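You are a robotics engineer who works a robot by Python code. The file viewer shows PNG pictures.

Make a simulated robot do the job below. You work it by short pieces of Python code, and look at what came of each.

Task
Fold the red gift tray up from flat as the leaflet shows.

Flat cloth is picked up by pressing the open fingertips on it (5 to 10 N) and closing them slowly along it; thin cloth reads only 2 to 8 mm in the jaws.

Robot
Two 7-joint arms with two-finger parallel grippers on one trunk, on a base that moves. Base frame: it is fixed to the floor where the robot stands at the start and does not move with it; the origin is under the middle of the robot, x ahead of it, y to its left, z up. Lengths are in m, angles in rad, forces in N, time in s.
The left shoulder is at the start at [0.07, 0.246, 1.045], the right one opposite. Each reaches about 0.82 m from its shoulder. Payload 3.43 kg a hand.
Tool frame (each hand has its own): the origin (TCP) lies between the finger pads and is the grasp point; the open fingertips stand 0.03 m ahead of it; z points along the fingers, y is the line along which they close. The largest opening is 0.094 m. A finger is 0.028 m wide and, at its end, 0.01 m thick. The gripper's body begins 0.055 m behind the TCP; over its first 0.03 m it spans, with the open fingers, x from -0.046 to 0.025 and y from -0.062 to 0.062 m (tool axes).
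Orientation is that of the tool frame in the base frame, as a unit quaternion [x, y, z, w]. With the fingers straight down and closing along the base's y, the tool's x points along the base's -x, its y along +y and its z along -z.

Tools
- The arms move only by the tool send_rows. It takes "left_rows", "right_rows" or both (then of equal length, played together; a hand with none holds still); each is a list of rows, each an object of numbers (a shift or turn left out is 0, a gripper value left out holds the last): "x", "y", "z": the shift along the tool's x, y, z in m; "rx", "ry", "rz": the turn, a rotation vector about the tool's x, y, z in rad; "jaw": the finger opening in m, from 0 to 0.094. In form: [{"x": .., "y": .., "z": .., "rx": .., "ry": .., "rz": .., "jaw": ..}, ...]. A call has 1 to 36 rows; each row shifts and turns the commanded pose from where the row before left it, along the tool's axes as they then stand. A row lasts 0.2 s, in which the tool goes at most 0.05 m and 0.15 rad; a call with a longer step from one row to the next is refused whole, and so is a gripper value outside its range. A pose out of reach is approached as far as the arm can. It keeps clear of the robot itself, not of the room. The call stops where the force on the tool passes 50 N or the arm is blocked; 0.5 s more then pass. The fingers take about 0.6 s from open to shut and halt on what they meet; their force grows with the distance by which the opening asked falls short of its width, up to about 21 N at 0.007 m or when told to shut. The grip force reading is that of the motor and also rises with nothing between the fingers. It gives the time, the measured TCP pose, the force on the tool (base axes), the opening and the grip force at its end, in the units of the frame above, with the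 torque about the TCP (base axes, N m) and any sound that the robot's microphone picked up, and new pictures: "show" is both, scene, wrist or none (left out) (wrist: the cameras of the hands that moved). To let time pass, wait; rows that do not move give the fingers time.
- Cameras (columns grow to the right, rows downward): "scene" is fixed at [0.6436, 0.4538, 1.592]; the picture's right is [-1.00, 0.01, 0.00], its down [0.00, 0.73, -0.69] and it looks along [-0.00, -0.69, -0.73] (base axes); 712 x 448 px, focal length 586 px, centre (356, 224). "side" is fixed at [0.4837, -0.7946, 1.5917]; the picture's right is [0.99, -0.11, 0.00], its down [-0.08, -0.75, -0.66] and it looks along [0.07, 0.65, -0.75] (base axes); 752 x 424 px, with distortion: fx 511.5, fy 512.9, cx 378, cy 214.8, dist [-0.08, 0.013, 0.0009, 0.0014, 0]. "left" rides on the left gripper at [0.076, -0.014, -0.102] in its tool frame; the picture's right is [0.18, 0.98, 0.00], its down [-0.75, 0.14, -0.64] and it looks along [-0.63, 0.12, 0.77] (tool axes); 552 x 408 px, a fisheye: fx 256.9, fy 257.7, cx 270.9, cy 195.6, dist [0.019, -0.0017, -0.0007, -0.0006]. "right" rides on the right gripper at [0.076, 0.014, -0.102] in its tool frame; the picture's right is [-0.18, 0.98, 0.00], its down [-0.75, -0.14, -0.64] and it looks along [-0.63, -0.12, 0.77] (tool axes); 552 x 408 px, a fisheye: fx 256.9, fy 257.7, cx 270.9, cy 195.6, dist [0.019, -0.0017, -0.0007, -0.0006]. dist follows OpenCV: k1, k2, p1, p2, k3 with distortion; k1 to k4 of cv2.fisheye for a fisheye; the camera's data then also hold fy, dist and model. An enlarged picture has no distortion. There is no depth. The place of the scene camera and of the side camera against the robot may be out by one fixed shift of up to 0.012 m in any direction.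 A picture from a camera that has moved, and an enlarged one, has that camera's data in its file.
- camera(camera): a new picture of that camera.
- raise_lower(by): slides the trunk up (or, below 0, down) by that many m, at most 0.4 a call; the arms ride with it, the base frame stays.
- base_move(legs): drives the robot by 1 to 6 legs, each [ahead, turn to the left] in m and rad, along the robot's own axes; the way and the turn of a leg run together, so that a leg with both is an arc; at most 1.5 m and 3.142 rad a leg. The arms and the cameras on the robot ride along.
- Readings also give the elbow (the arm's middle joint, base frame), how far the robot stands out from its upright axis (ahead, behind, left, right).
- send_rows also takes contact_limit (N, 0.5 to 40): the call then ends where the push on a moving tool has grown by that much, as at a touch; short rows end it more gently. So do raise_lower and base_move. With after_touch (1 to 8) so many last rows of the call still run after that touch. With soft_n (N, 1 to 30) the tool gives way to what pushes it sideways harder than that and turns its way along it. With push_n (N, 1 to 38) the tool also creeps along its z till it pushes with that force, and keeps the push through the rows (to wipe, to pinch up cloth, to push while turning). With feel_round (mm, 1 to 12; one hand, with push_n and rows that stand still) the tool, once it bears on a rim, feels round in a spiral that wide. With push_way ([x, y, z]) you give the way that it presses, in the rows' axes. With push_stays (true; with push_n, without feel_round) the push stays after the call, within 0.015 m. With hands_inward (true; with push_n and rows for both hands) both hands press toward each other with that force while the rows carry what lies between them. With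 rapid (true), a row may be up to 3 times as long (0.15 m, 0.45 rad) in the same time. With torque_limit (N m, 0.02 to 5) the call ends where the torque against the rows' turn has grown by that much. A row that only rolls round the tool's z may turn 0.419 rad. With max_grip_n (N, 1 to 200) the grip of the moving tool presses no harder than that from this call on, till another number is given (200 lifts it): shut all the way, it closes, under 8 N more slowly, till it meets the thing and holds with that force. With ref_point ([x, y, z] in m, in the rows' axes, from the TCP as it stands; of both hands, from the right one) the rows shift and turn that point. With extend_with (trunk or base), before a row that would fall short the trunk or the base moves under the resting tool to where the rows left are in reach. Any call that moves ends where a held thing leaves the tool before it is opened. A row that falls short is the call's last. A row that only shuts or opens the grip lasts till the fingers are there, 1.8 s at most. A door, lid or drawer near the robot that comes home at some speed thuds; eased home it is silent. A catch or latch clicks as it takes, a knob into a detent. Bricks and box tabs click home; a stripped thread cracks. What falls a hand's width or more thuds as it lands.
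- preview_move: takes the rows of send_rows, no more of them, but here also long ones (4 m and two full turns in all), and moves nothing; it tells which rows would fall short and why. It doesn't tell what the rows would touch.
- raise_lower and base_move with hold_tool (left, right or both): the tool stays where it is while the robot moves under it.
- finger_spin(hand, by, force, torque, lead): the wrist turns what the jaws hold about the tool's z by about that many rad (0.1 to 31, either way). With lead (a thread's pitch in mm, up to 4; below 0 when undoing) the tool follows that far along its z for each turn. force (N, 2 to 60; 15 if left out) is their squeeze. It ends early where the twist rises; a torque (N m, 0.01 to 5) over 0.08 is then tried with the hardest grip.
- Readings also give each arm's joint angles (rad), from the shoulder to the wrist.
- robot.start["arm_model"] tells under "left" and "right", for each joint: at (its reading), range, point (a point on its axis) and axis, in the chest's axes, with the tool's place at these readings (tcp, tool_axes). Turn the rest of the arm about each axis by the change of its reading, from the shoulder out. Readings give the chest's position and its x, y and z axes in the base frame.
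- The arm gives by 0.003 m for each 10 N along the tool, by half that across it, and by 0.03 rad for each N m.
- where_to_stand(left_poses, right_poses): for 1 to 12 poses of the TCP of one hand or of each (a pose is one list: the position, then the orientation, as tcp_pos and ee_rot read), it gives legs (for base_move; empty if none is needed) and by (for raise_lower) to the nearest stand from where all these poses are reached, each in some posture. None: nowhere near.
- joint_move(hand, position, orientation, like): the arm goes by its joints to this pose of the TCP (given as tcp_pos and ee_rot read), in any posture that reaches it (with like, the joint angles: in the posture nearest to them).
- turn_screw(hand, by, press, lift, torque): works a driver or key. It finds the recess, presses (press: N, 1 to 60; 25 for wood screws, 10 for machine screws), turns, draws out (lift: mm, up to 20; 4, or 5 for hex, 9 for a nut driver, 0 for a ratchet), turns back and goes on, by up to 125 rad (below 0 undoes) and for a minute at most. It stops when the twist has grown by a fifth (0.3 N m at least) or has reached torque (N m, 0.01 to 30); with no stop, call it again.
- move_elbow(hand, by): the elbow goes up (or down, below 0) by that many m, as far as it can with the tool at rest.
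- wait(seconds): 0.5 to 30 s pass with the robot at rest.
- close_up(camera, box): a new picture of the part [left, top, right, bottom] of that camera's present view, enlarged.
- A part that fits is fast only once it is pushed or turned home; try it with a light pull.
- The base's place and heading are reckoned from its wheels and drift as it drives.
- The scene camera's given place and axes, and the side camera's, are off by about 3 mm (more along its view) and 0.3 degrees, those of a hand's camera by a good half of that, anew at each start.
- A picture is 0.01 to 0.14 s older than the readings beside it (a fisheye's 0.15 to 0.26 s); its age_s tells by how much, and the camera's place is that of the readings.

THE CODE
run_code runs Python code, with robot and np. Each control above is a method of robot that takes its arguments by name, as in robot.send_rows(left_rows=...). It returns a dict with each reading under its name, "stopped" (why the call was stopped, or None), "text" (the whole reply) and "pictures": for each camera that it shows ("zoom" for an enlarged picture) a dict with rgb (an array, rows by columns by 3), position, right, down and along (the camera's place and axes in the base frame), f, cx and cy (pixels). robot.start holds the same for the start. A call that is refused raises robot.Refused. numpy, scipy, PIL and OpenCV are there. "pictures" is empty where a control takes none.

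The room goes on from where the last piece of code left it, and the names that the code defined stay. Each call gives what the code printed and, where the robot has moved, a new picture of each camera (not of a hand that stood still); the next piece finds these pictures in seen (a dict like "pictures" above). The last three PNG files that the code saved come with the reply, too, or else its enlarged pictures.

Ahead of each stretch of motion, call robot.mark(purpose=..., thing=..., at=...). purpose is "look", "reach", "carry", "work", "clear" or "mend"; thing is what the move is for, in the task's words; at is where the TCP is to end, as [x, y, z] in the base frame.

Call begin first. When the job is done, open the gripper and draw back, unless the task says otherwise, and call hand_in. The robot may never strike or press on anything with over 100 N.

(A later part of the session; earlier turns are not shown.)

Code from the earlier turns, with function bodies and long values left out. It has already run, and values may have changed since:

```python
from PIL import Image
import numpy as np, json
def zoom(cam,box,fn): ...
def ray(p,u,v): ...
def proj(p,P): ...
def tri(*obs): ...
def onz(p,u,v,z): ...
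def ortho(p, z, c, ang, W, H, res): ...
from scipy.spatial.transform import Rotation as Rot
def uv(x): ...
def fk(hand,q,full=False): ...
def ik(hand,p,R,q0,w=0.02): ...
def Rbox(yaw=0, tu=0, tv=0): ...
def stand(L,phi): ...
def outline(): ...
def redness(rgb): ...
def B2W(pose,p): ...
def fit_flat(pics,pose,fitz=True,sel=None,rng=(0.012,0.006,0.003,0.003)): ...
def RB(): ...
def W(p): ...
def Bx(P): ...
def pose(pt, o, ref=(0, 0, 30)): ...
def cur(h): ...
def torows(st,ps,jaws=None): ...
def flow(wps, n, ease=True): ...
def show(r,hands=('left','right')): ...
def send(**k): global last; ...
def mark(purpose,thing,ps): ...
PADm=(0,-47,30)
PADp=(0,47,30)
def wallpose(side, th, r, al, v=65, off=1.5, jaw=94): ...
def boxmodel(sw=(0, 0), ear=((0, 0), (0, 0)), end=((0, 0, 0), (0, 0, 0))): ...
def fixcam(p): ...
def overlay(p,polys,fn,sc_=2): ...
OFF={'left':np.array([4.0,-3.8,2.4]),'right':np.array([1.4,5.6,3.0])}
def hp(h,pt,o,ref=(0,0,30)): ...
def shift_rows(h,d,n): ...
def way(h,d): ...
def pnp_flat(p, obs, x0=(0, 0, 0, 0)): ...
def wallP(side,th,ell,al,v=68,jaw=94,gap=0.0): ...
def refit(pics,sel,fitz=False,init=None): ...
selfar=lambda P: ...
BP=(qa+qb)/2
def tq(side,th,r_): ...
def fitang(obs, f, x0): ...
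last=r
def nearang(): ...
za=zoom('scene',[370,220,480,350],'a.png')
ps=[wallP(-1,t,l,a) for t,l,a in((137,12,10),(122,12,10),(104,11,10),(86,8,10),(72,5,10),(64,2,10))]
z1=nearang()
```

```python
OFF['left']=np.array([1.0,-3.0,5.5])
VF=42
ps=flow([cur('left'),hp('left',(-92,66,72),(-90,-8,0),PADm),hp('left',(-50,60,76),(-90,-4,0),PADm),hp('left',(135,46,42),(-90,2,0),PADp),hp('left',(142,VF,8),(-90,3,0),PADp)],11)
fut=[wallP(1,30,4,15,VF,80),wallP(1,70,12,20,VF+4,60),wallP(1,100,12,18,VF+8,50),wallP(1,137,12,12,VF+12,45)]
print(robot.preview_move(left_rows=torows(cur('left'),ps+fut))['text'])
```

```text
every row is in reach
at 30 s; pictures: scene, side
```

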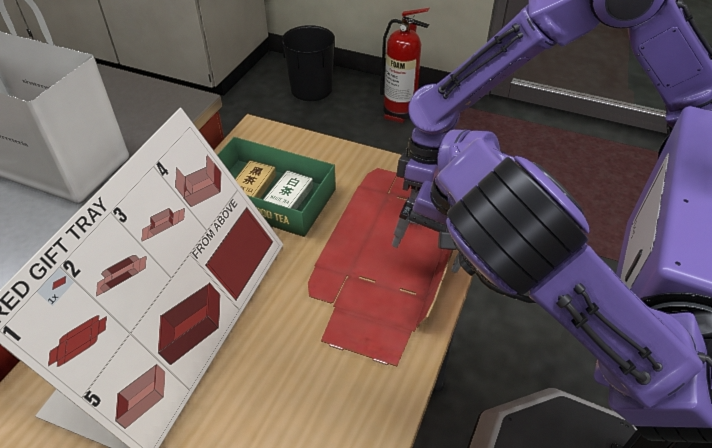

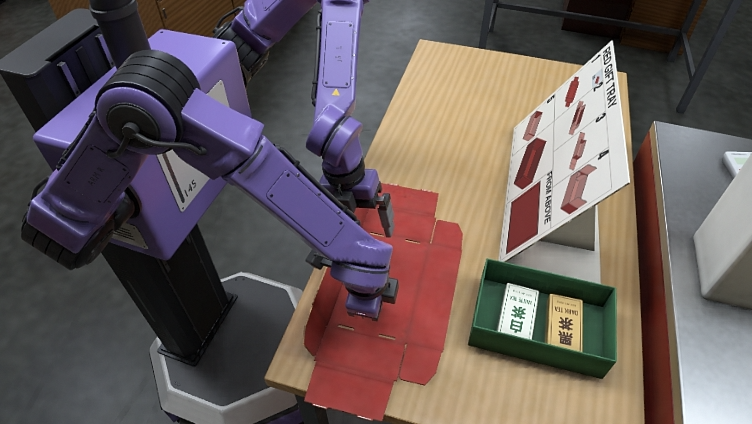

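```python
def pt(ps_,ref,h='left'): return Bx(ps_[0]+ps_[1]@np.array(ref)/1000)-OFF[h]
ps=flow([cur('left'),hp('left',(-97,66,70),(-90,-8,0),PADm),hp('left',(-55,60,76),(-90,-4,0),PADm),hp('left',(130,46,46),(-90,2,0),PADp),hp('left',(142,VF,8),(-90,3,0),PADp)],13)
for p in ps: print(pt(p,PADm).round(0),pt(p,PADp).round(0))
mark('reach','red gift tray (far side wall)',ps[-1])
r=send(left_rows=torows(cur('left'),ps)+[{}])
zl=zoom('left',[270,40,450,260],'a.png')
q=fit_flat([zl,seen['left']],BP+[0,0,0,0.003],True,sel=selfar);print(Bx(q[0][[0,1,3]]),np.degrees(q[0][2]-BP[2]).round(2),q[1:])
zs=zoom('scene',[320,190,440,300],'b.png')
```

```text
[-99.  67.  59.] [-7. 67. 75.]
[-97.  66.  70.] [-4. 66. 83.]
[-88.  64.  73.] [ 5. 64. 84.]
[-69.  62.  75.] [25. 62. 83.]
[-49.  59.  76.] [45. 59. 82.]
[-28.  56.  74.] [66. 56. 78.]
[-5. 53. 70.] [88. 53. 72.]
[14. 50. 63.] [108.  50.  63.]
[29. 48. 55.] [123.  48.  53.]
[38. 45. 47.] [132.  45.  43.]
[44. 44. 34.] [138.  44.  30.]
[47. 43. 21.] [141.  43.  17.]
[48. 42. 13.] [142.  42.   8.]
t 32.9 stopped: None
left tcp [98.4 40.3 44.1] tip [96.9 40.3 14.1] z [-0.049 -0.    -0.999] y [ 0.999  0.003 -0.049] F [ 0.4 -0.6  0.4] jaw 0.0938 g 0.2
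right tcp [ -0.7 -60.7  35.3] tip [ -0.5 -52.8   6.4] z [ 0.006  0.264 -0.965] y [-0.015  0.965  0.263] F [ 1.9  1.8 30.5] jaw 0.0 g 15.9
["left joints allow a turn about the tool's z of: [3.142, -3.491]"]
[-1.6894 -4.9157  4.449 ] -0.03 (55, 0.06628169741465517)
at 33 s; pictures: scene, left, side, a.png, b.png
```

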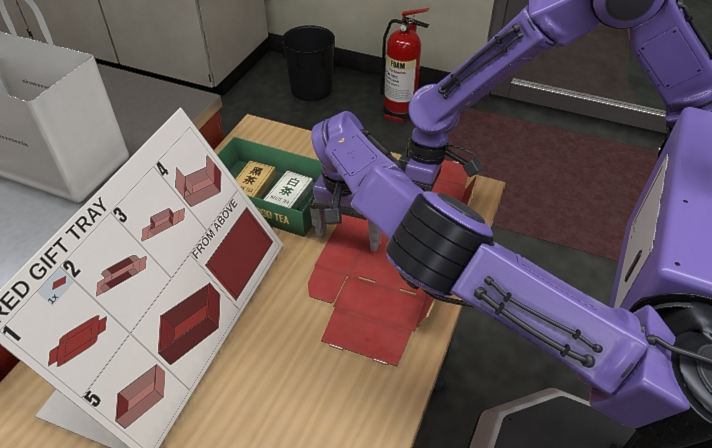

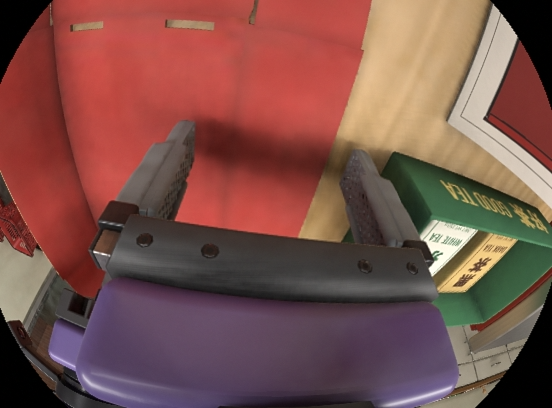

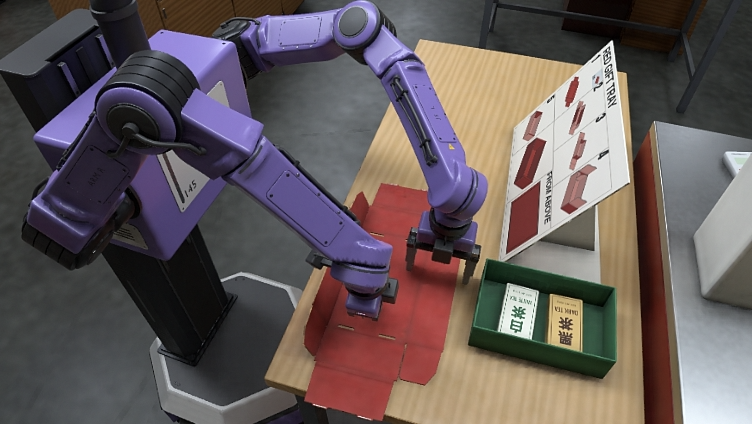

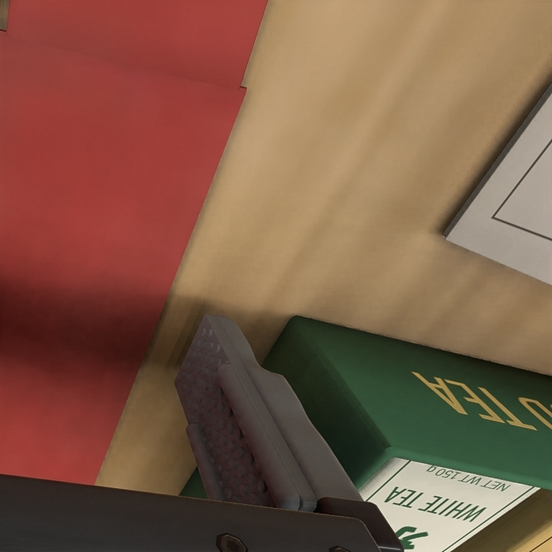

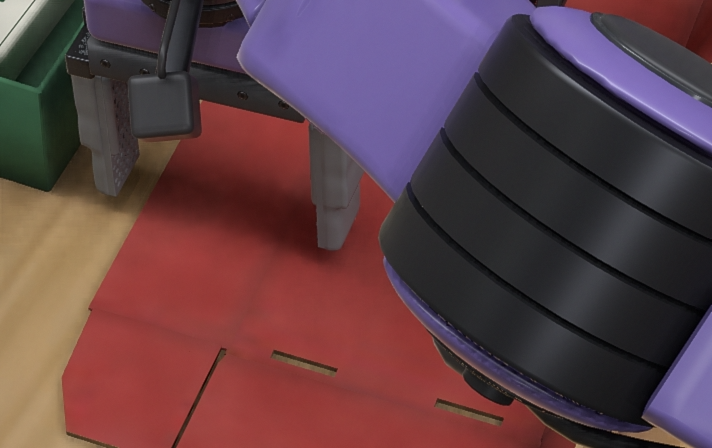

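```python
OFF['left']=np.array([-1.7,-4.9,5.5])
p,R=cur('left')
ps=[(p+RB()@np.array(d)/1000,R) for d in((-3,0,-3),(-5,0,-6),(-5,0,-7.5),(-5,0,-9),(-5,0,-10.5),(-5,0,-12),(-5,0,-13.5),(-5,0,-15))]
mark('reach','red gift tray (far side wall)',ps[3])
r=send(left_rows=torows(cur('left'),ps),contact_limit=3)
print(pt(cur('left'),PADp),pt(cur('left'),PADm),r['left_moment'])
zs=zoom('scene',[300,205,370,265],'b.png');zl=zoom('left',[300,120,400,220],'a.png')
```

```text
t 35.2 stopped: stopped in row 8 (left hand): the force on the tool changed by as much as was asked; the commanded pose now lies on the row's line, as far along as the tool got
left tcp [93.7 40.4 35.6] tip [92.4 40.4  5.6] z [-0.045  0.002 -0.999] y [ 0.999  0.001 -0.045] F [-0.8 -1.2  0.7] jaw 0.0936 g 0.0
right tcp [ -0.8 -60.7  35.3] tip [ -0.6 -52.8   6.3] z [ 0.008  0.262 -0.965] y [-0.016  0.965  0.262] F [ 3.1  1.7 30.1] jaw 0.0 g 15.9
["left joints allow a turn about the tool's z of: [3.142, -3.316]", "stopped in row 8 (left hand): the force on the tool changed by as much as was asked; the commanded pose now lies on the row's line, as far along as the tool got"]
[141.0319  45.3723  -1.9806] [47.1269 45.2572  2.2412] [0.03, -0.05, -0.01]
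at 35 s; pictures: scene, left, side, b.png, a.png
```

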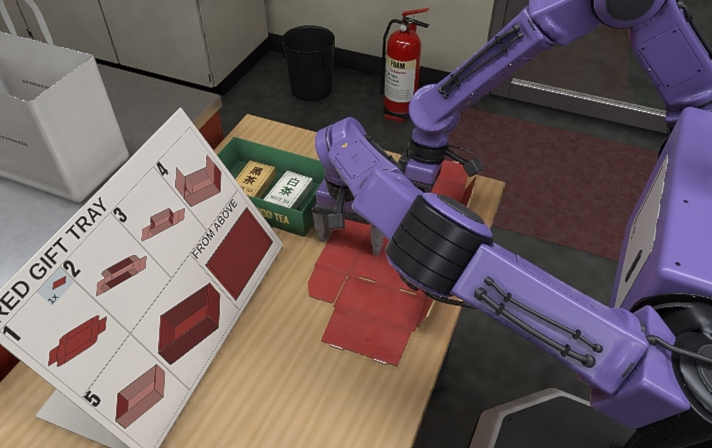

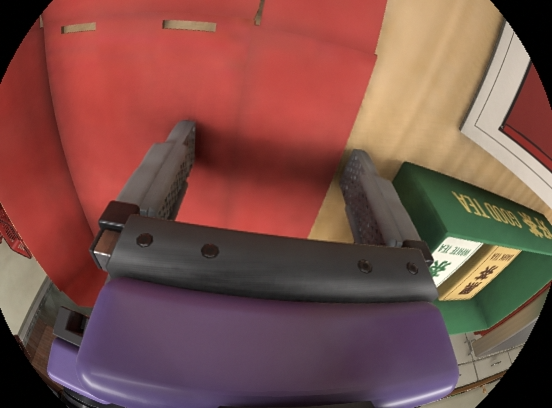

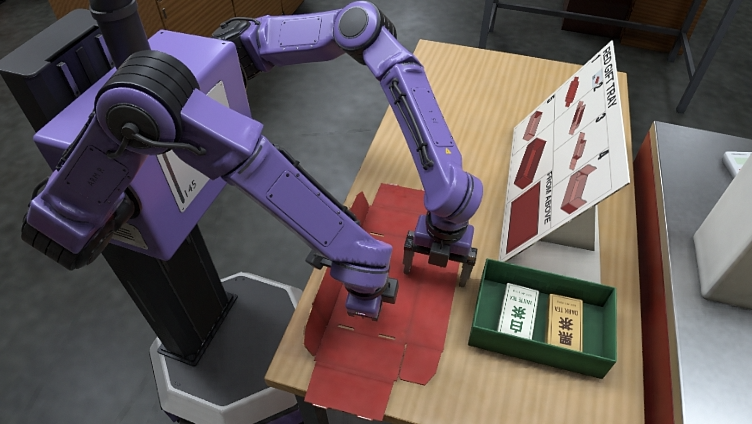

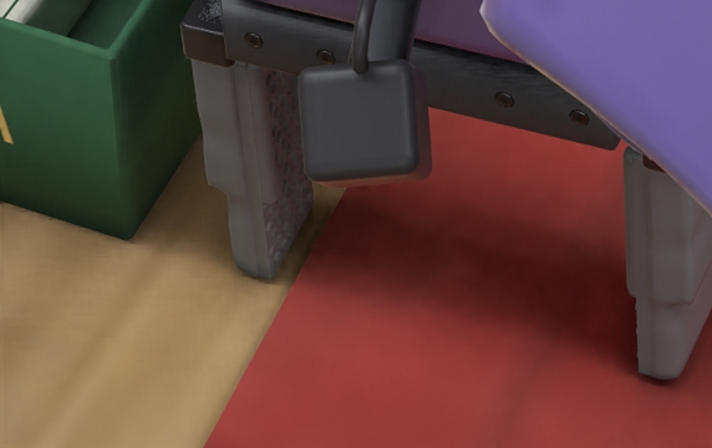

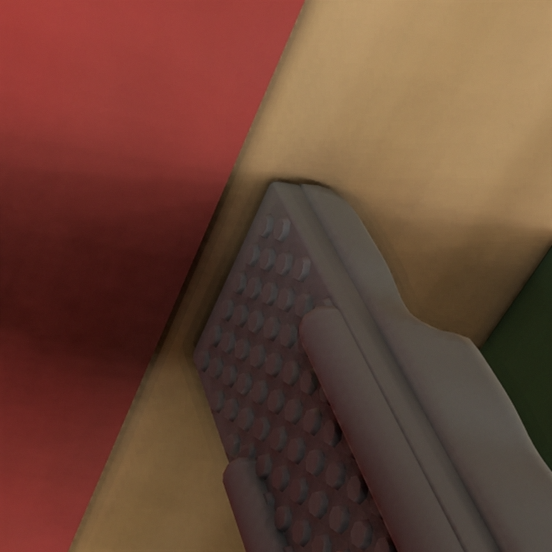

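```python
mark('work','red gift tray (far side wall)',cur('left'))
r=send(left_rows=[{'jaw':0.072}]*5,max_grip_n=4)
print(r['left_moment'])
zs=zoom('scene',[300,205,370,265],'b.png');zl=zoom('left',[300,120,400,220],'a.png')
```

```text
t 37.7 stopped: None
left tcp [95.8 39.5 35.7] tip [94.4 39.4  5.7] z [-0.047 -0.004 -0.999] y [ 0.999  0.006 -0.047] F [6.1 1.3 1. ] jaw 0.0752 g 3.6
right tcp [ -1.1 -60.8  35.2] tip [ -1.  -53.    6.2] z [ 0.004  0.261 -0.965] y [-0.019  0.965  0.261] F [-0.3  0.4 32.4] jaw 0.0 g 16.6
["left joints allow a turn about the tool's z of: [3.142, -3.316]"]
[-0.02, -0.25, 0.01]
at 38 s; pictures: scene, left, side, b.png, a.png
```

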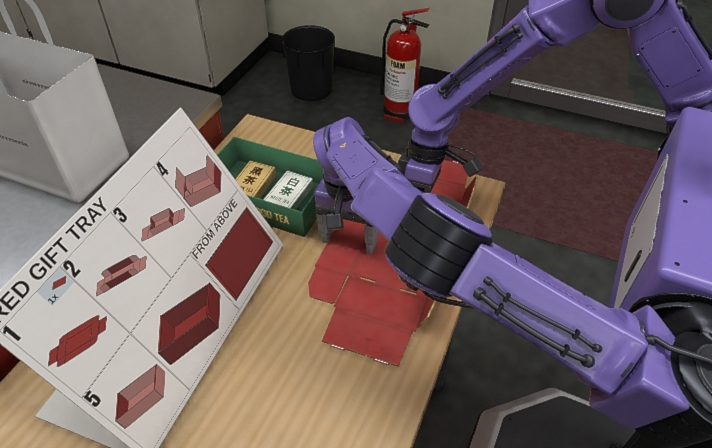

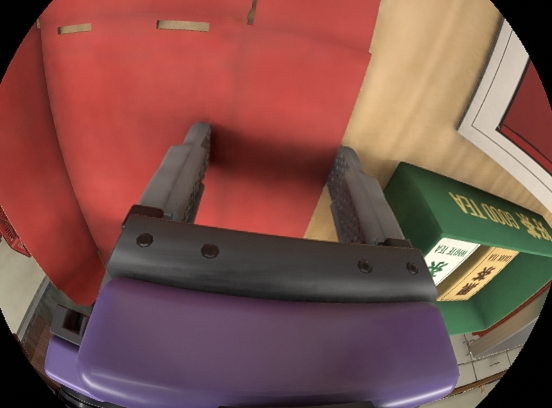

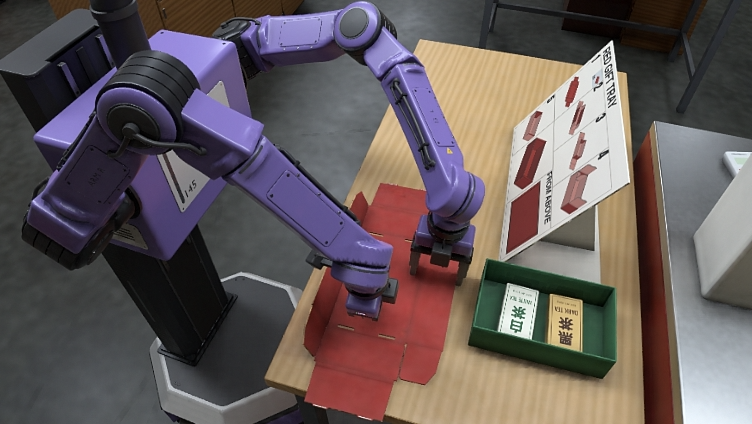

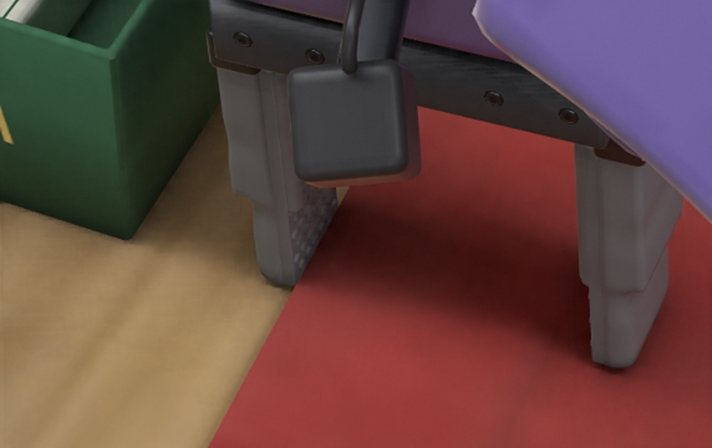

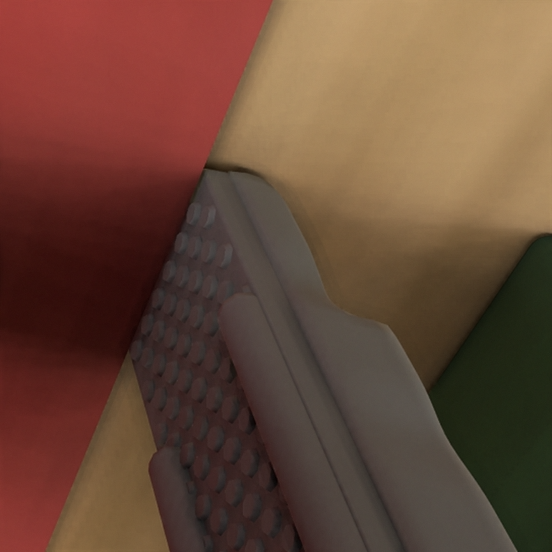

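```python
def arc_about(st,ref,hinge_off,angs,leans,axis,sgn):
    # move tool point ref on an arc about a hinge (box axes offset from that point, mm); tool turns by leans about the same axis
    p,R=st;P0=p+R@np.array(ref)/1000;H=P0+RB()@np.array(hinge_off)/1000;ax=RB()@np.array(axis,float)*sgn;out=[]
    for a,l in zip(angs,leans):
        P=H+Rot.from_rotvec(ax*np.radians(a)).apply(P0-H);Q=Rot.from_rotvec(-ax*np.radians(l)).as_matrix()@R
        out.append((P-Q@np.array(ref)/1000,Q))
    return out
ps=arc_about(cur('left'),(0,37.6,30),(-64,0,1),(2,5,9,14,19,24,29,33),(0,0,1,2,3,5,7,9),(0,1,0),-1)
for p in ps: print(pt(p,(0,37.6,30)).round(1),(RB().T@p[1])[:,2].round(2))
mark('work','red gift tray (fold far side wall up)',ps[-1])
r=send(left_rows=torows(cur('left'),ps,[0.064]*8)+[{}],max_grip_n=4.5)
zs=zoom('scene',[290,190,390,310],'b.png');zl=zoom('left',[270,60,420,240],'a.png')
```

```text
[133.6  44.5   0.7] [-0.05 -0.   -1.  ]
[133.5  44.5   4.1] [-0.05 -0.   -1.  ]
[133.   44.5   8.5] [-0.06 -0.   -1.  ]
[132.   44.5  14. ] [-0.08 -0.   -1.  ]
[130.5  44.5  19.4] [-0.1 -0.  -1. ]
[128.5  44.5  24.6] [-0.13 -0.   -0.99]
[126.1  44.5  29.6] [-0.17 -0.   -0.99]
[123.8  44.5  33.5] [-0.2  -0.   -0.98]
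t 40.5 stopped: None
left tcp [87.4 39.  74.9] tip [81.1 39.  45.6] z [-0.209 -0.001 -0.978] y [ 0.978  0.001 -0.209] F [-0.7 -1.  -0.6] jaw 0.0654 g 0.1
right tcp [ -1.4 -62.2  34.9] tip [ -1.3 -54.4   5.9] z [ 0.004  0.261 -0.965] y [-0.019  0.965  0.261] F [-0.6  1.9 30.1] jaw 0.0 g 16.2
["left joints allow a turn about the tool's z of: [3.491, -3.665]"]
at 40 s; pictures: scene, left, side, b.png, a.png
```

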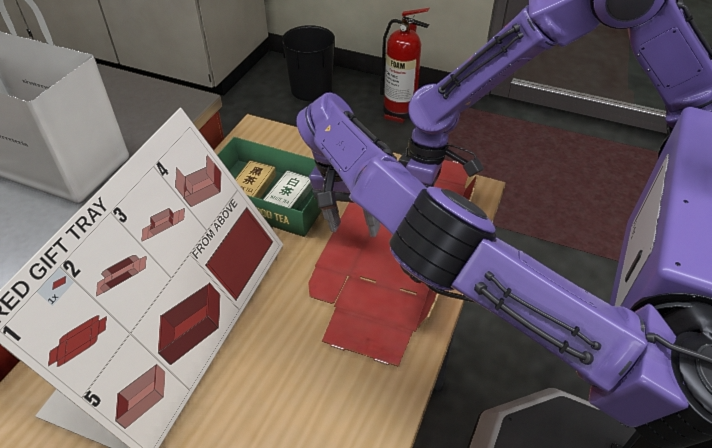

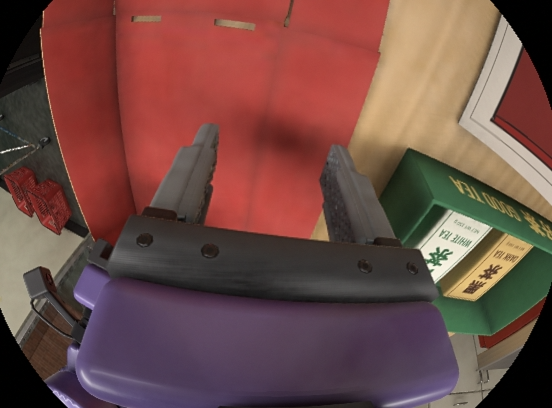

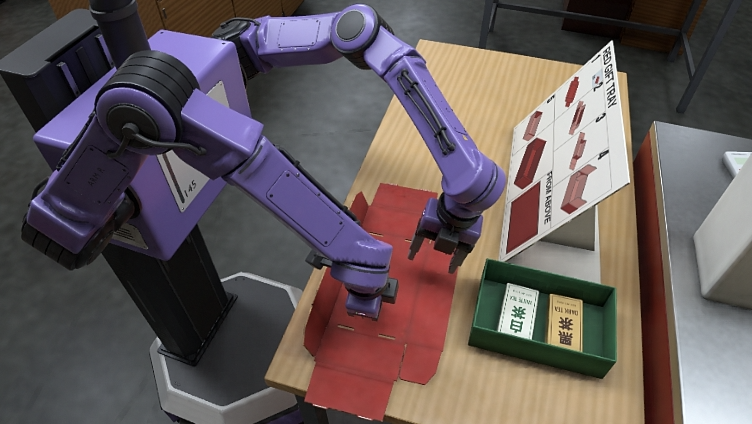

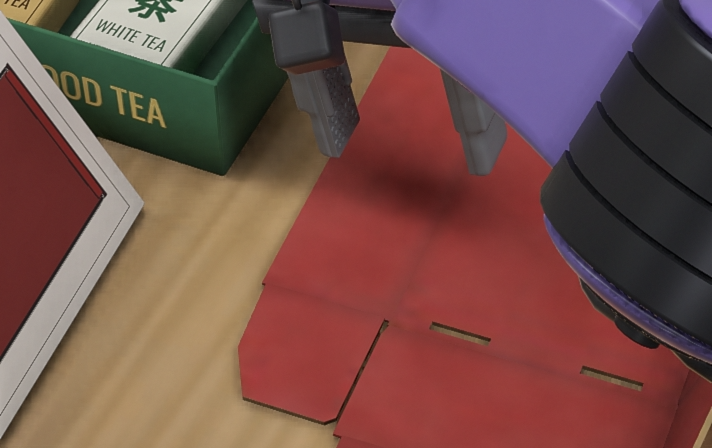

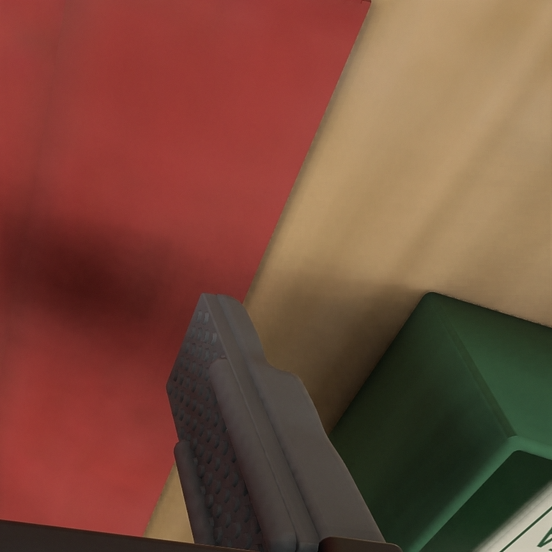

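```python
zs=zoom('scene',[300,250,400,345],'b.png');zd=zoom('side',[370,315,460,400],'c.png')
overlay(zs,boxmodel((72,0)),'b.png');overlay(zd,boxmodel((72,0)),'c.png')
selend=lambda P:(abs(P[:,0])<0.07)
za_=zoom('scene',[290,140,510,380],'a.png');zb_=zoom('side',[270,170,480,424],'a.png')
qa=refit([za_],selend);qb=refit([zb_],selend)
```

```text
[-0.1 -1.2  0. ] 0.25 (29, 0.11493100986818827)
[-0.3  0.4  0. ] 0.4 (36, 0.37515434643387024)
at 40 s; pictures: b.png, c.png, a.png
```

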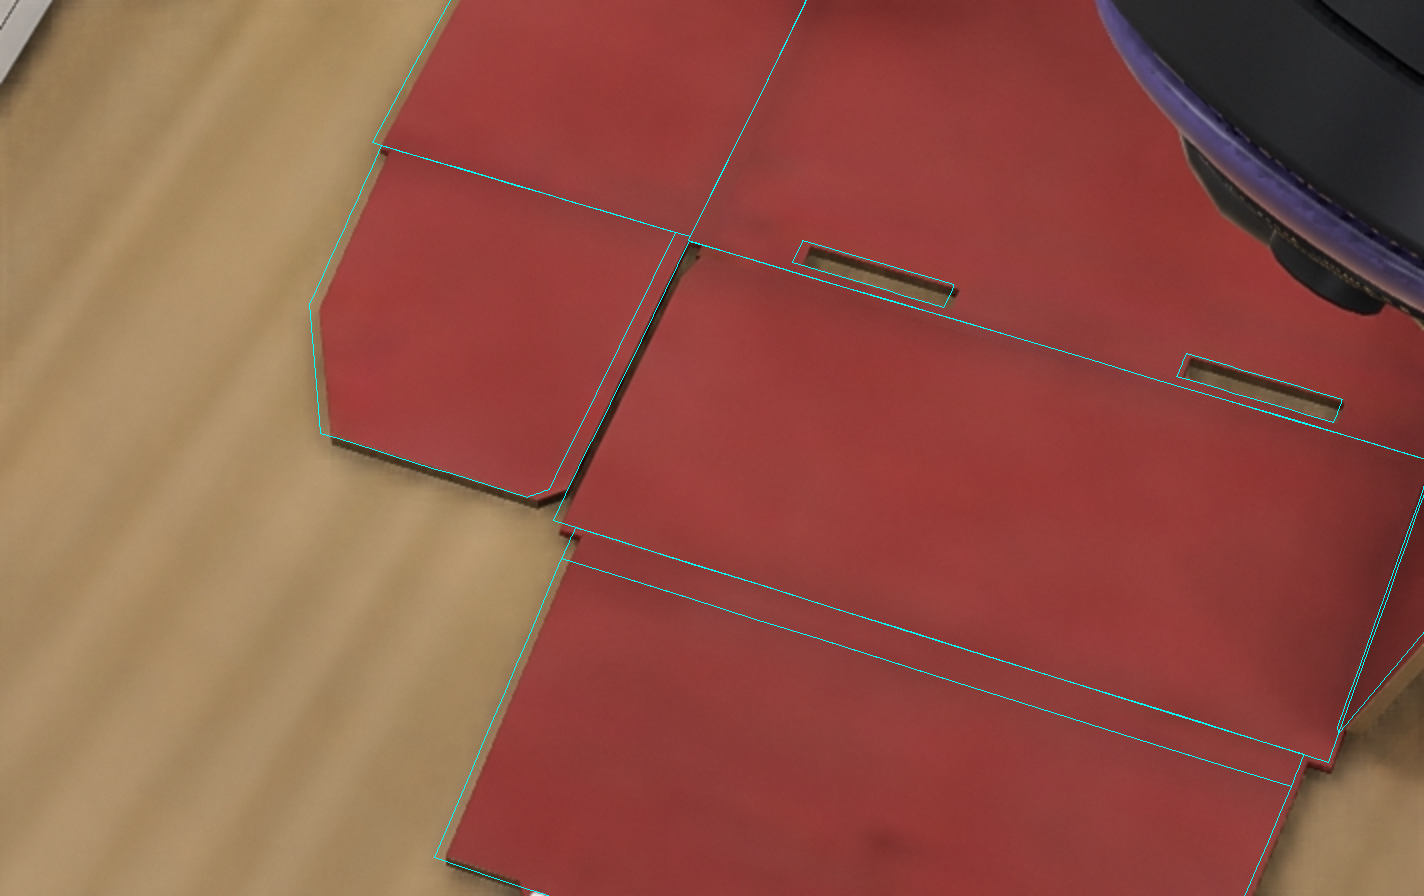

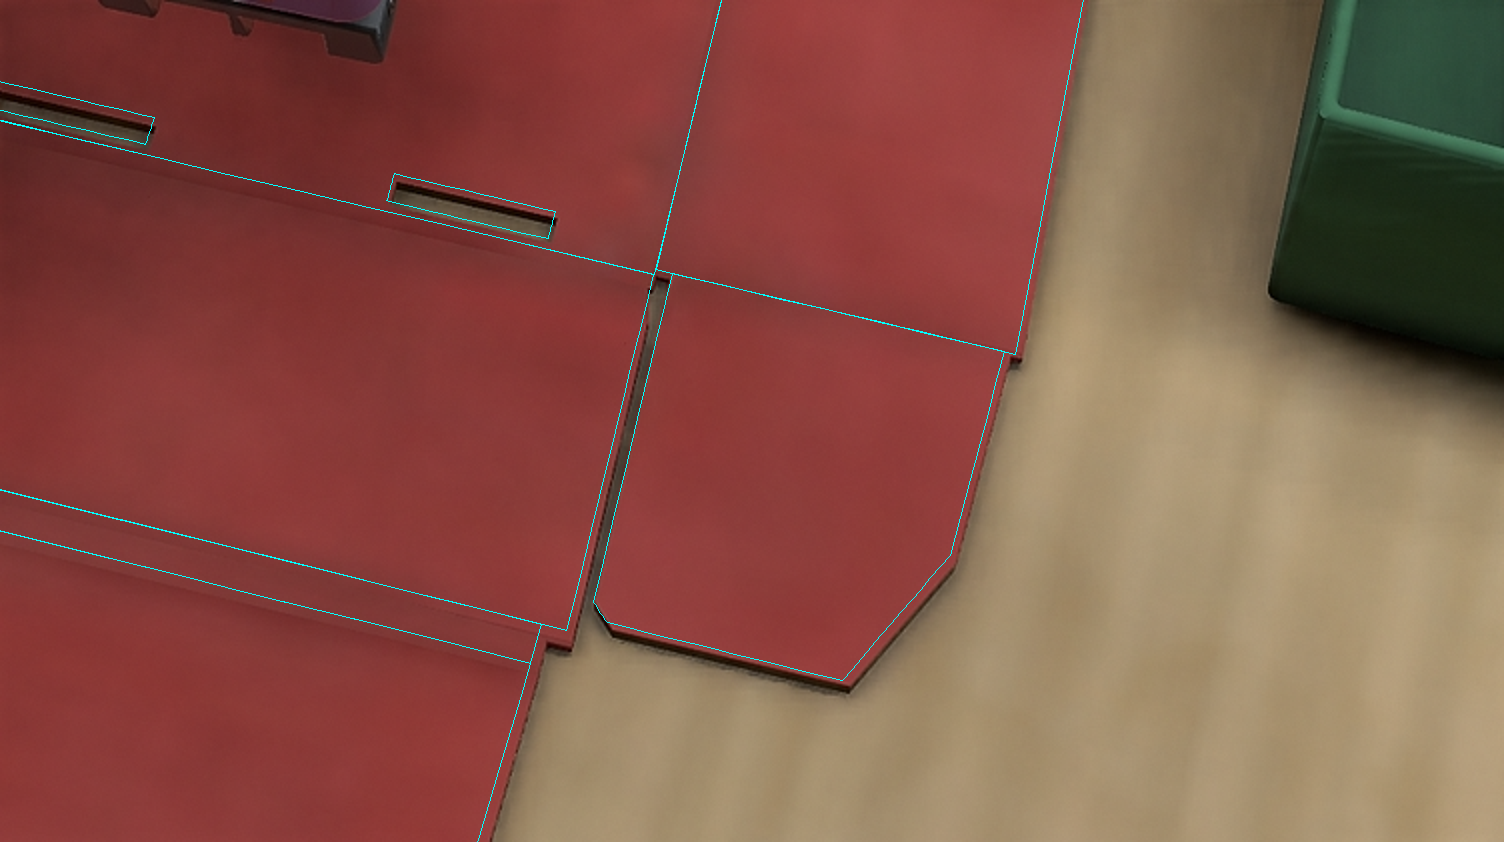

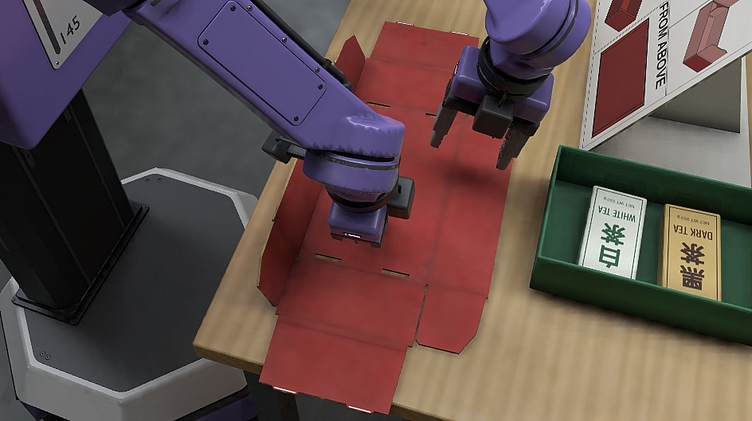

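```python
OFF['left']=np.array([-2.2,-4.9,6.3])
ps=flow([cur('left'),hp('left',(138,VF,18),(-90,7,0),PADp),hp('left',(139.5,VF,2),(-90,3.6,0),PADp)],6)
mark('mend','red gift tray (far side wall)',ps[-1])
r=send(left_rows=torows(cur('left'),ps,[0.094]*6),max_grip_n=200)
print(pt(cur('left'),PADp),pt(cur('left'),PADm))
r=send(left_rows=shift_rows('left',(0,0,-10),8),contact_limit=5)
print(pt(cur('left'),PADp),pt(cur('left'),PADm),r['left_moment'])
zs=zoom('scene',[300,205,370,265],'b.png');zl=zoom('left',[300,120,400,220],'a.png')
```

```text
t 42.5 stopped: None
left tcp [93.1 37.5 40.6] tip [91.2 37.5 10.7] z [-0.065  0.001 -0.998] y [ 0.998  0.001 -0.065] F [ 0.6  1.5 -0.5] jaw 0.0942 g 0.1
right tcp [ -1.4 -62.2  34.9] tip [ -1.3 -54.4   5.9] z [ 0.004  0.261 -0.965] y [-0.019  0.965  0.261] F [ 0.   0.2 30.8] jaw 0.0 g 15.9
["left joints allow a turn about the tool's z of: [3.142, -3.316]"]
[140.281   42.4403   1.3147] [46.479  42.3261  7.4117]
t 44.8 stopped: stopped in row 8 (left hand): the force on the tool changed by as much as was asked; the commanded pose now lies on the row's line, as far along as the tool got
left tcp [93.6 37.  36.6] tip [91.8 37.   6.7] z [-0.06   0.    -0.998] y [ 0.998  0.001 -0.06 ] F [-1.1  0.   1.5] jaw 0.0938 g 0.1
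right tcp [ -1.4 -62.2  34.9] tip [ -1.2 -54.4   5.9] z [ 0.006  0.262 -0.965] y [-0.019  0.965  0.262] F [ 1.7  1.3 29.7] jaw 0.0 g 16.1
["left joints allow a turn about the tool's z of: [3.142, -3.316]", "stopped in row 8 (left hand): the force on the tool changed by as much as was asked; the commanded pose now lies on the row's line, as far along as the tool got"]
[140.9212  41.9677  -2.486 ] [47.0932 41.8554  3.1957] [-0.03, -0.04, -0.04]
at 45 s; pictures: scene, left, side, b.png, a.png
```

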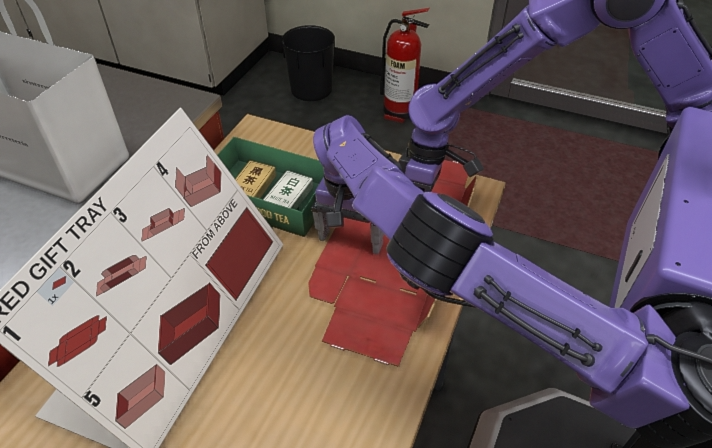

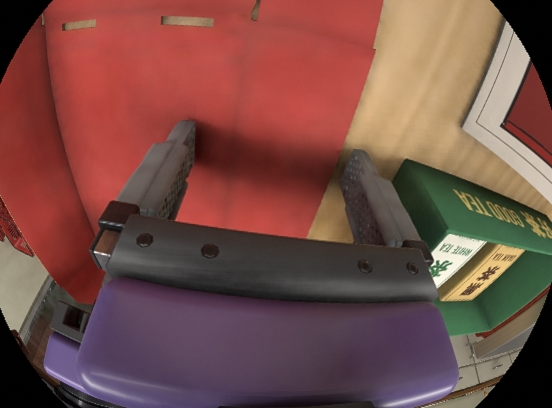

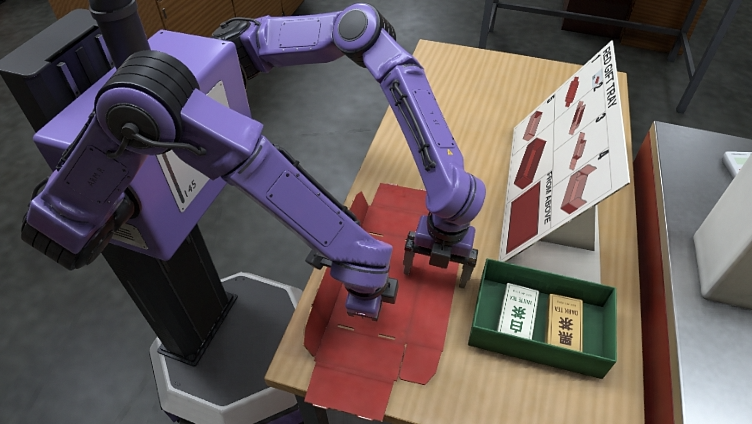

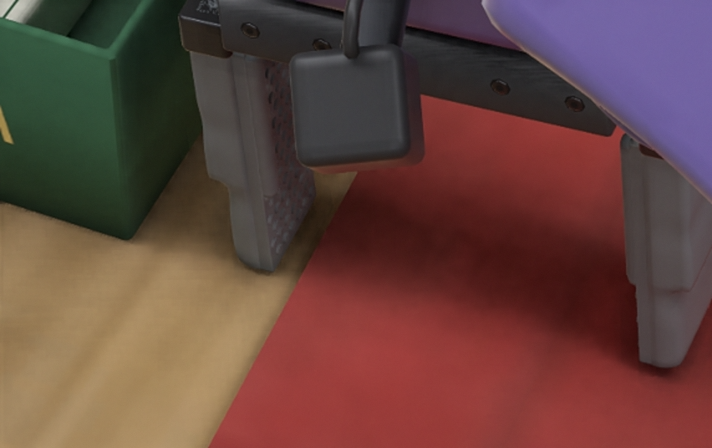

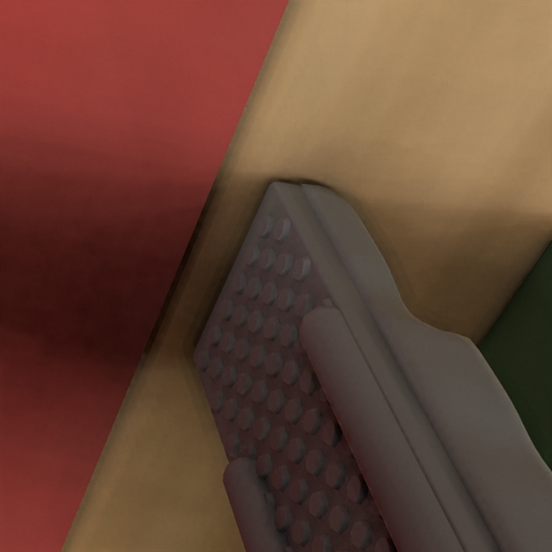

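```python
mark('mend','red gift tray (far side wall)',cur('left'))
r=send(left_rows=[{'jaw':0.058}]*4,max_grip_n=4.5)
print(pt(cur('left'),(0,r['left_grip_width']*500,30)))
r=send(left_rows=shift_rows('left',(0,0,-4),2)+[{}]*2)
print(pt(cur('left'),(0,r['left_grip_width']*500,30)))
zs=zoom('scene',[300,205,370,265],'b.png');zl=zoom('left',[300,120,400,220],'a.png')
```

```text
t 50.6 stopped: None
left tcp [96.6 37.9 36.1] tip [94.8 38.   6.2] z [-0.059  0.002 -0.998] y [ 0.998  0.001 -0.059] F [ 6.3 -2.1  0.1] jaw 0.073 g 3.1
right tcp [ -1.6 -62.3  34.8] tip [ -1.5 -54.4   5.9] z [ 0.003  0.263 -0.965] y [-0.019  0.965  0.263] F [-1.5  1.6 31.8] jaw 0.0 g 16.2
["left joints allow a turn about the tool's z of: [3.142, -3.316]"]
[133.4436  42.9274  -2.312 ]
t 51.8 stopped: None
left tcp [97.7 37.5 34.2] tip [96.4 37.5  4.2] z [-0.045  0.002 -0.999] y [ 0.999  0.006 -0.045] F [ 8.  -0.4  5.7] jaw 0.0691 g 3.5
right tcp [ -1.8 -62.3  34.9] tip [ -1.7 -54.5   6. ] z [ 0.003  0.263 -0.965] y [-0.021  0.965  0.263] F [-1.9  0.  30.3] jaw 0.0 g 16.0
["left joints allow a turn about the tool's z of: [3.142, -3.316]"]
[133.0812  42.6427  -3.6208]
at 52 s; pictures: scene, left, side, b.png, a.png
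```

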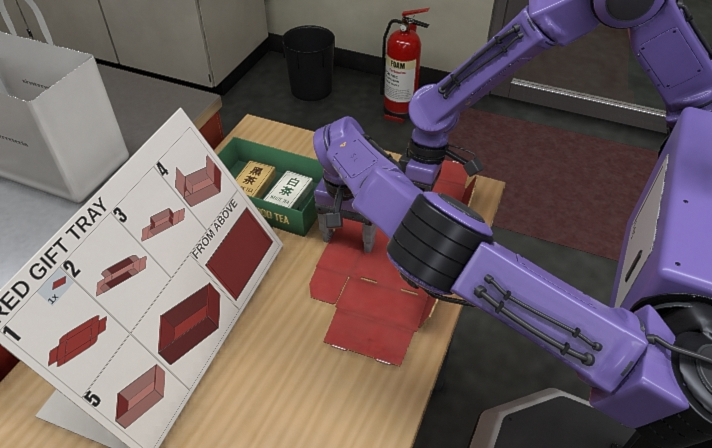

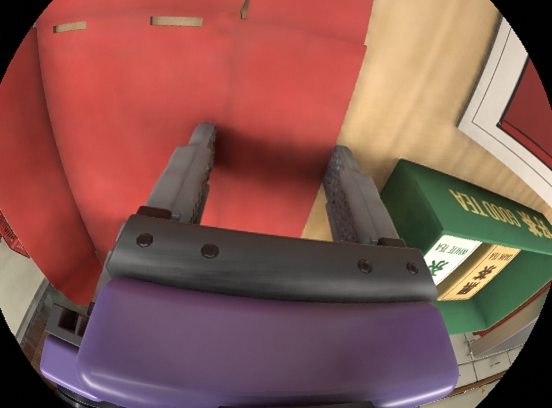

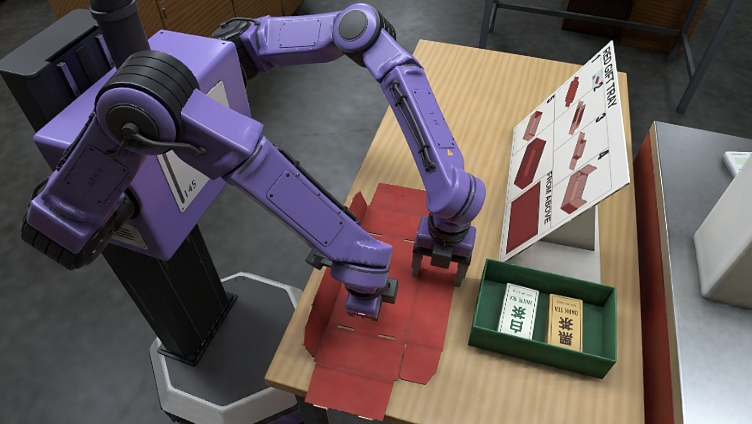

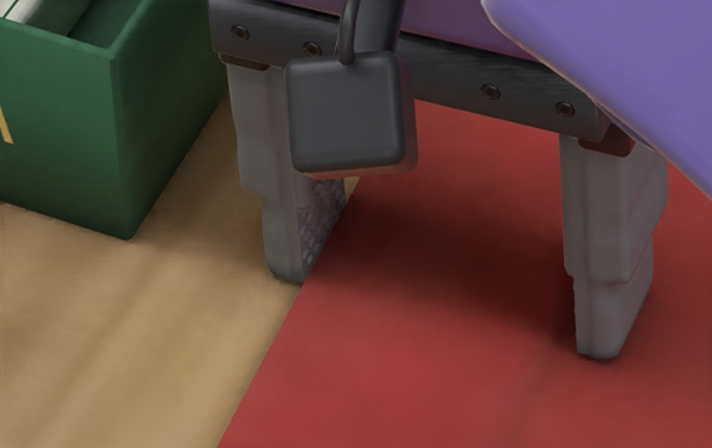

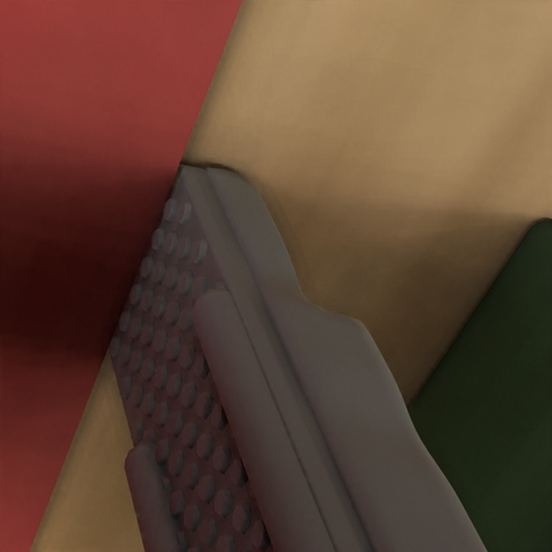

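```python
def padref(): return (0,last['left_grip_width']*500,30)
mark('work','red gift tray (fold far side wall up)',hp('left',(125,42,30),(-90,5,0),padref()))
j0=last['left_grip_width']
r=send(left_rows=shift_rows('left',(0,0,13),3)+[{}])
print(pt(cur('left'),padref()))
zs=zoom('scene',[300,205,370,265],'b.png');zl=zoom('left',[300,120,400,220],'a.png')
F=RB().T@np.array(r['left_ft_force'])
if F[0]>3.5:
    ps=arc_about(cur('left'),padref(),(-63.5,0,-7),(5,11,17,23,28),(0,0,0,0,0),(0,1,0),-1)
    r=send(left_rows=torows(cur('left'),ps)+[{}])
    print(pt(cur('left'),padref()))
    zs=zoom('scene',[290,190,390,310],'c.png')
```

```text
t 53.8 stopped: None
left tcp [97.2 39.  44. ] tip [95.6 39.1 14. ] z [-0.055  0.001 -0.998] y [ 0.998  0.006 -0.055] F [ 7.8 -1.4 -2.3] jaw 0.0693 g 4.6
right tcp [ -2.8 -62.3  34.6] tip [ -2.8 -54.4   5.7] z [-0.002  0.262 -0.965] y [-0.027  0.965  0.262] F [-4.   0.9 30.5] jaw 0.0 g 16.7
["left joints allow a turn about the tool's z of: [3.142, -3.316]"]
[132.3862  44.1601   5.8439]
t 56.6 stopped: None
left tcp [83.7 37.6 74.8] tip [81.8 37.7 44.9] z [-0.064  0.002 -0.998] y [ 0.998  0.004 -0.064] F [ 0.6 -1.5  0.5] jaw 0.058 g 0.1
right tcp [ -2.9 -62.2  34.7] tip [ -2.8 -54.4   5.7] z [ 0.001  0.261 -0.965] y [-0.023  0.965  0.261] F [-2.6  0.5 28.6] jaw 0.0 g 15.9
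["left joints allow a turn about the tool's z of: [3.665, -2.967]"]
[112.9778  42.7072  36.7126]
at 57 s; pictures: scene, left, side, b.png, a.png, c.png
```

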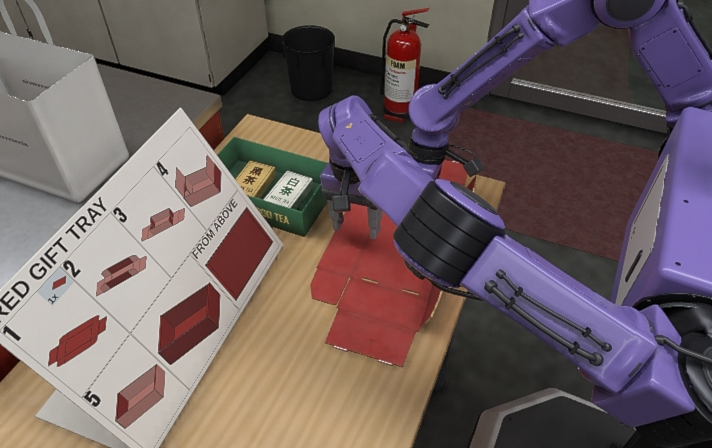

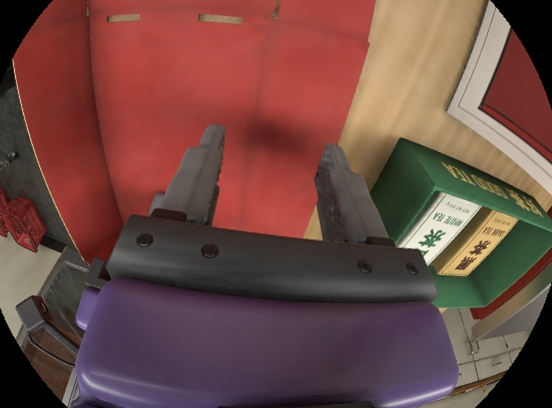

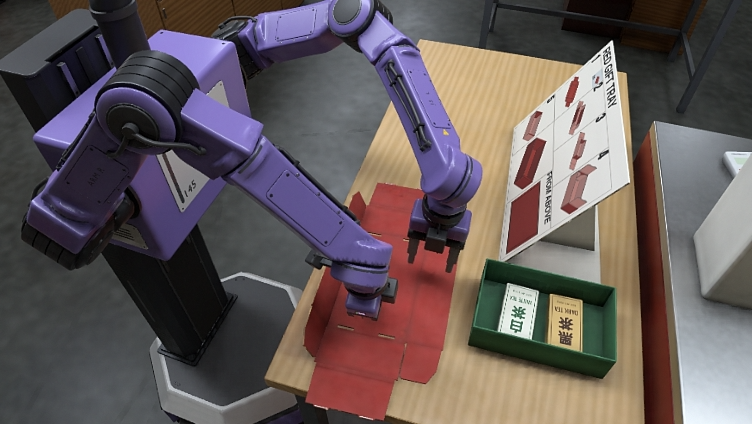

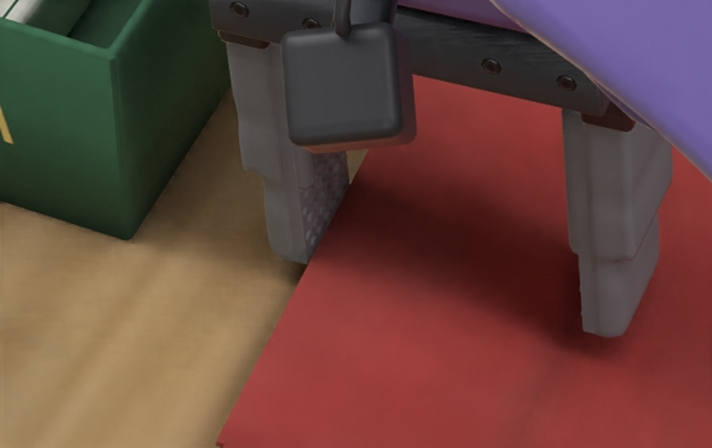

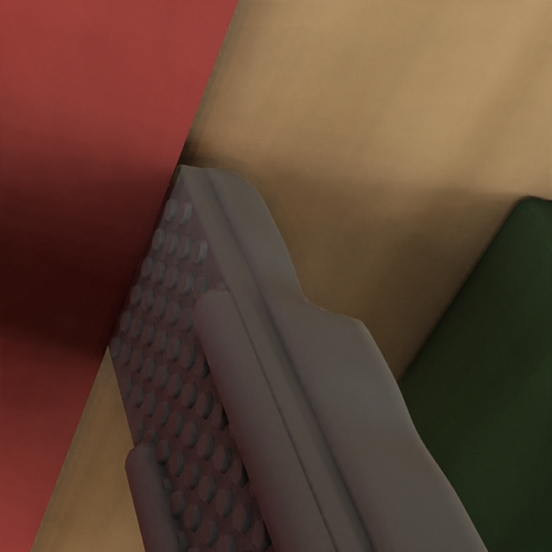

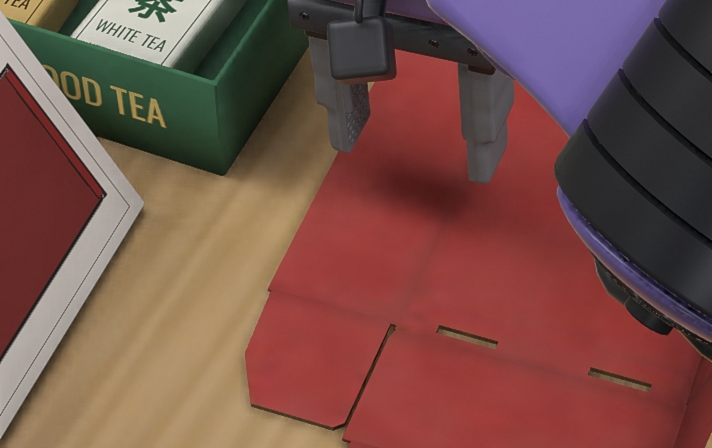

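```python
za_=zoom('scene',[290,140,510,380],'a.png');zb_=zoom('side',[270,170,480,424],'b.png')
qa=refit([za_],selfar);qb=refit([zb_],selfar)
BP=(qa+qb)/2
overlay(zb_,boxmodel((72,0)),'b.png');overlay(za_,boxmodel((72,0)),'a.png')
OFF['left']=np.array([-1.0,-4.0,6.3]);OFF['right']=np.array([0.5,0.6,6.0])
Lpin=hp('left',(102,48,1),(-90,0,8))
def nearpinch(g,th,r_=36,v=-50):
    # base swung up by g about the far hinge; near wall at th from the outward horizontal; fingertips at r_ from the near hinge
    G=np.radians(g);t=np.radians(th)
    H=np.array([70.5-141*np.cos(G),-1.5+141*np.sin(G)]);P=H+r_*np.array([-np.cos(t),np.sin(t)])
    return hp('right',(P[0],v,P[1]),(90,th-90,0))
Rk=[hp('right',(-40,-55,70),(45,-8,-8)),nearpinch(0,72,78),nearpinch(0,72),nearpinch(25,85),nearpinch(50,104),nearpinch(10,76),nearpinch(10,76,78),hp('right',(0,-55,2),(90,0,-12))]
Lk=[Lpin]*len(Rk)
print(robot.preview_move(left_rows=torows(cur('left'),Lk,[0]*len(Lk)),right_rows=torows(cur('right'),Rk))['text'])
```

```text
[-3.4 -0.7  0. ] 0.82 (54, 0.20815181221825463)
[-2.1 -2.6  0. ] 1.32 (73, 0.23980303685572357)
every row is in reach
at 57 s; pictures: scene, side, b.png, a.png
```

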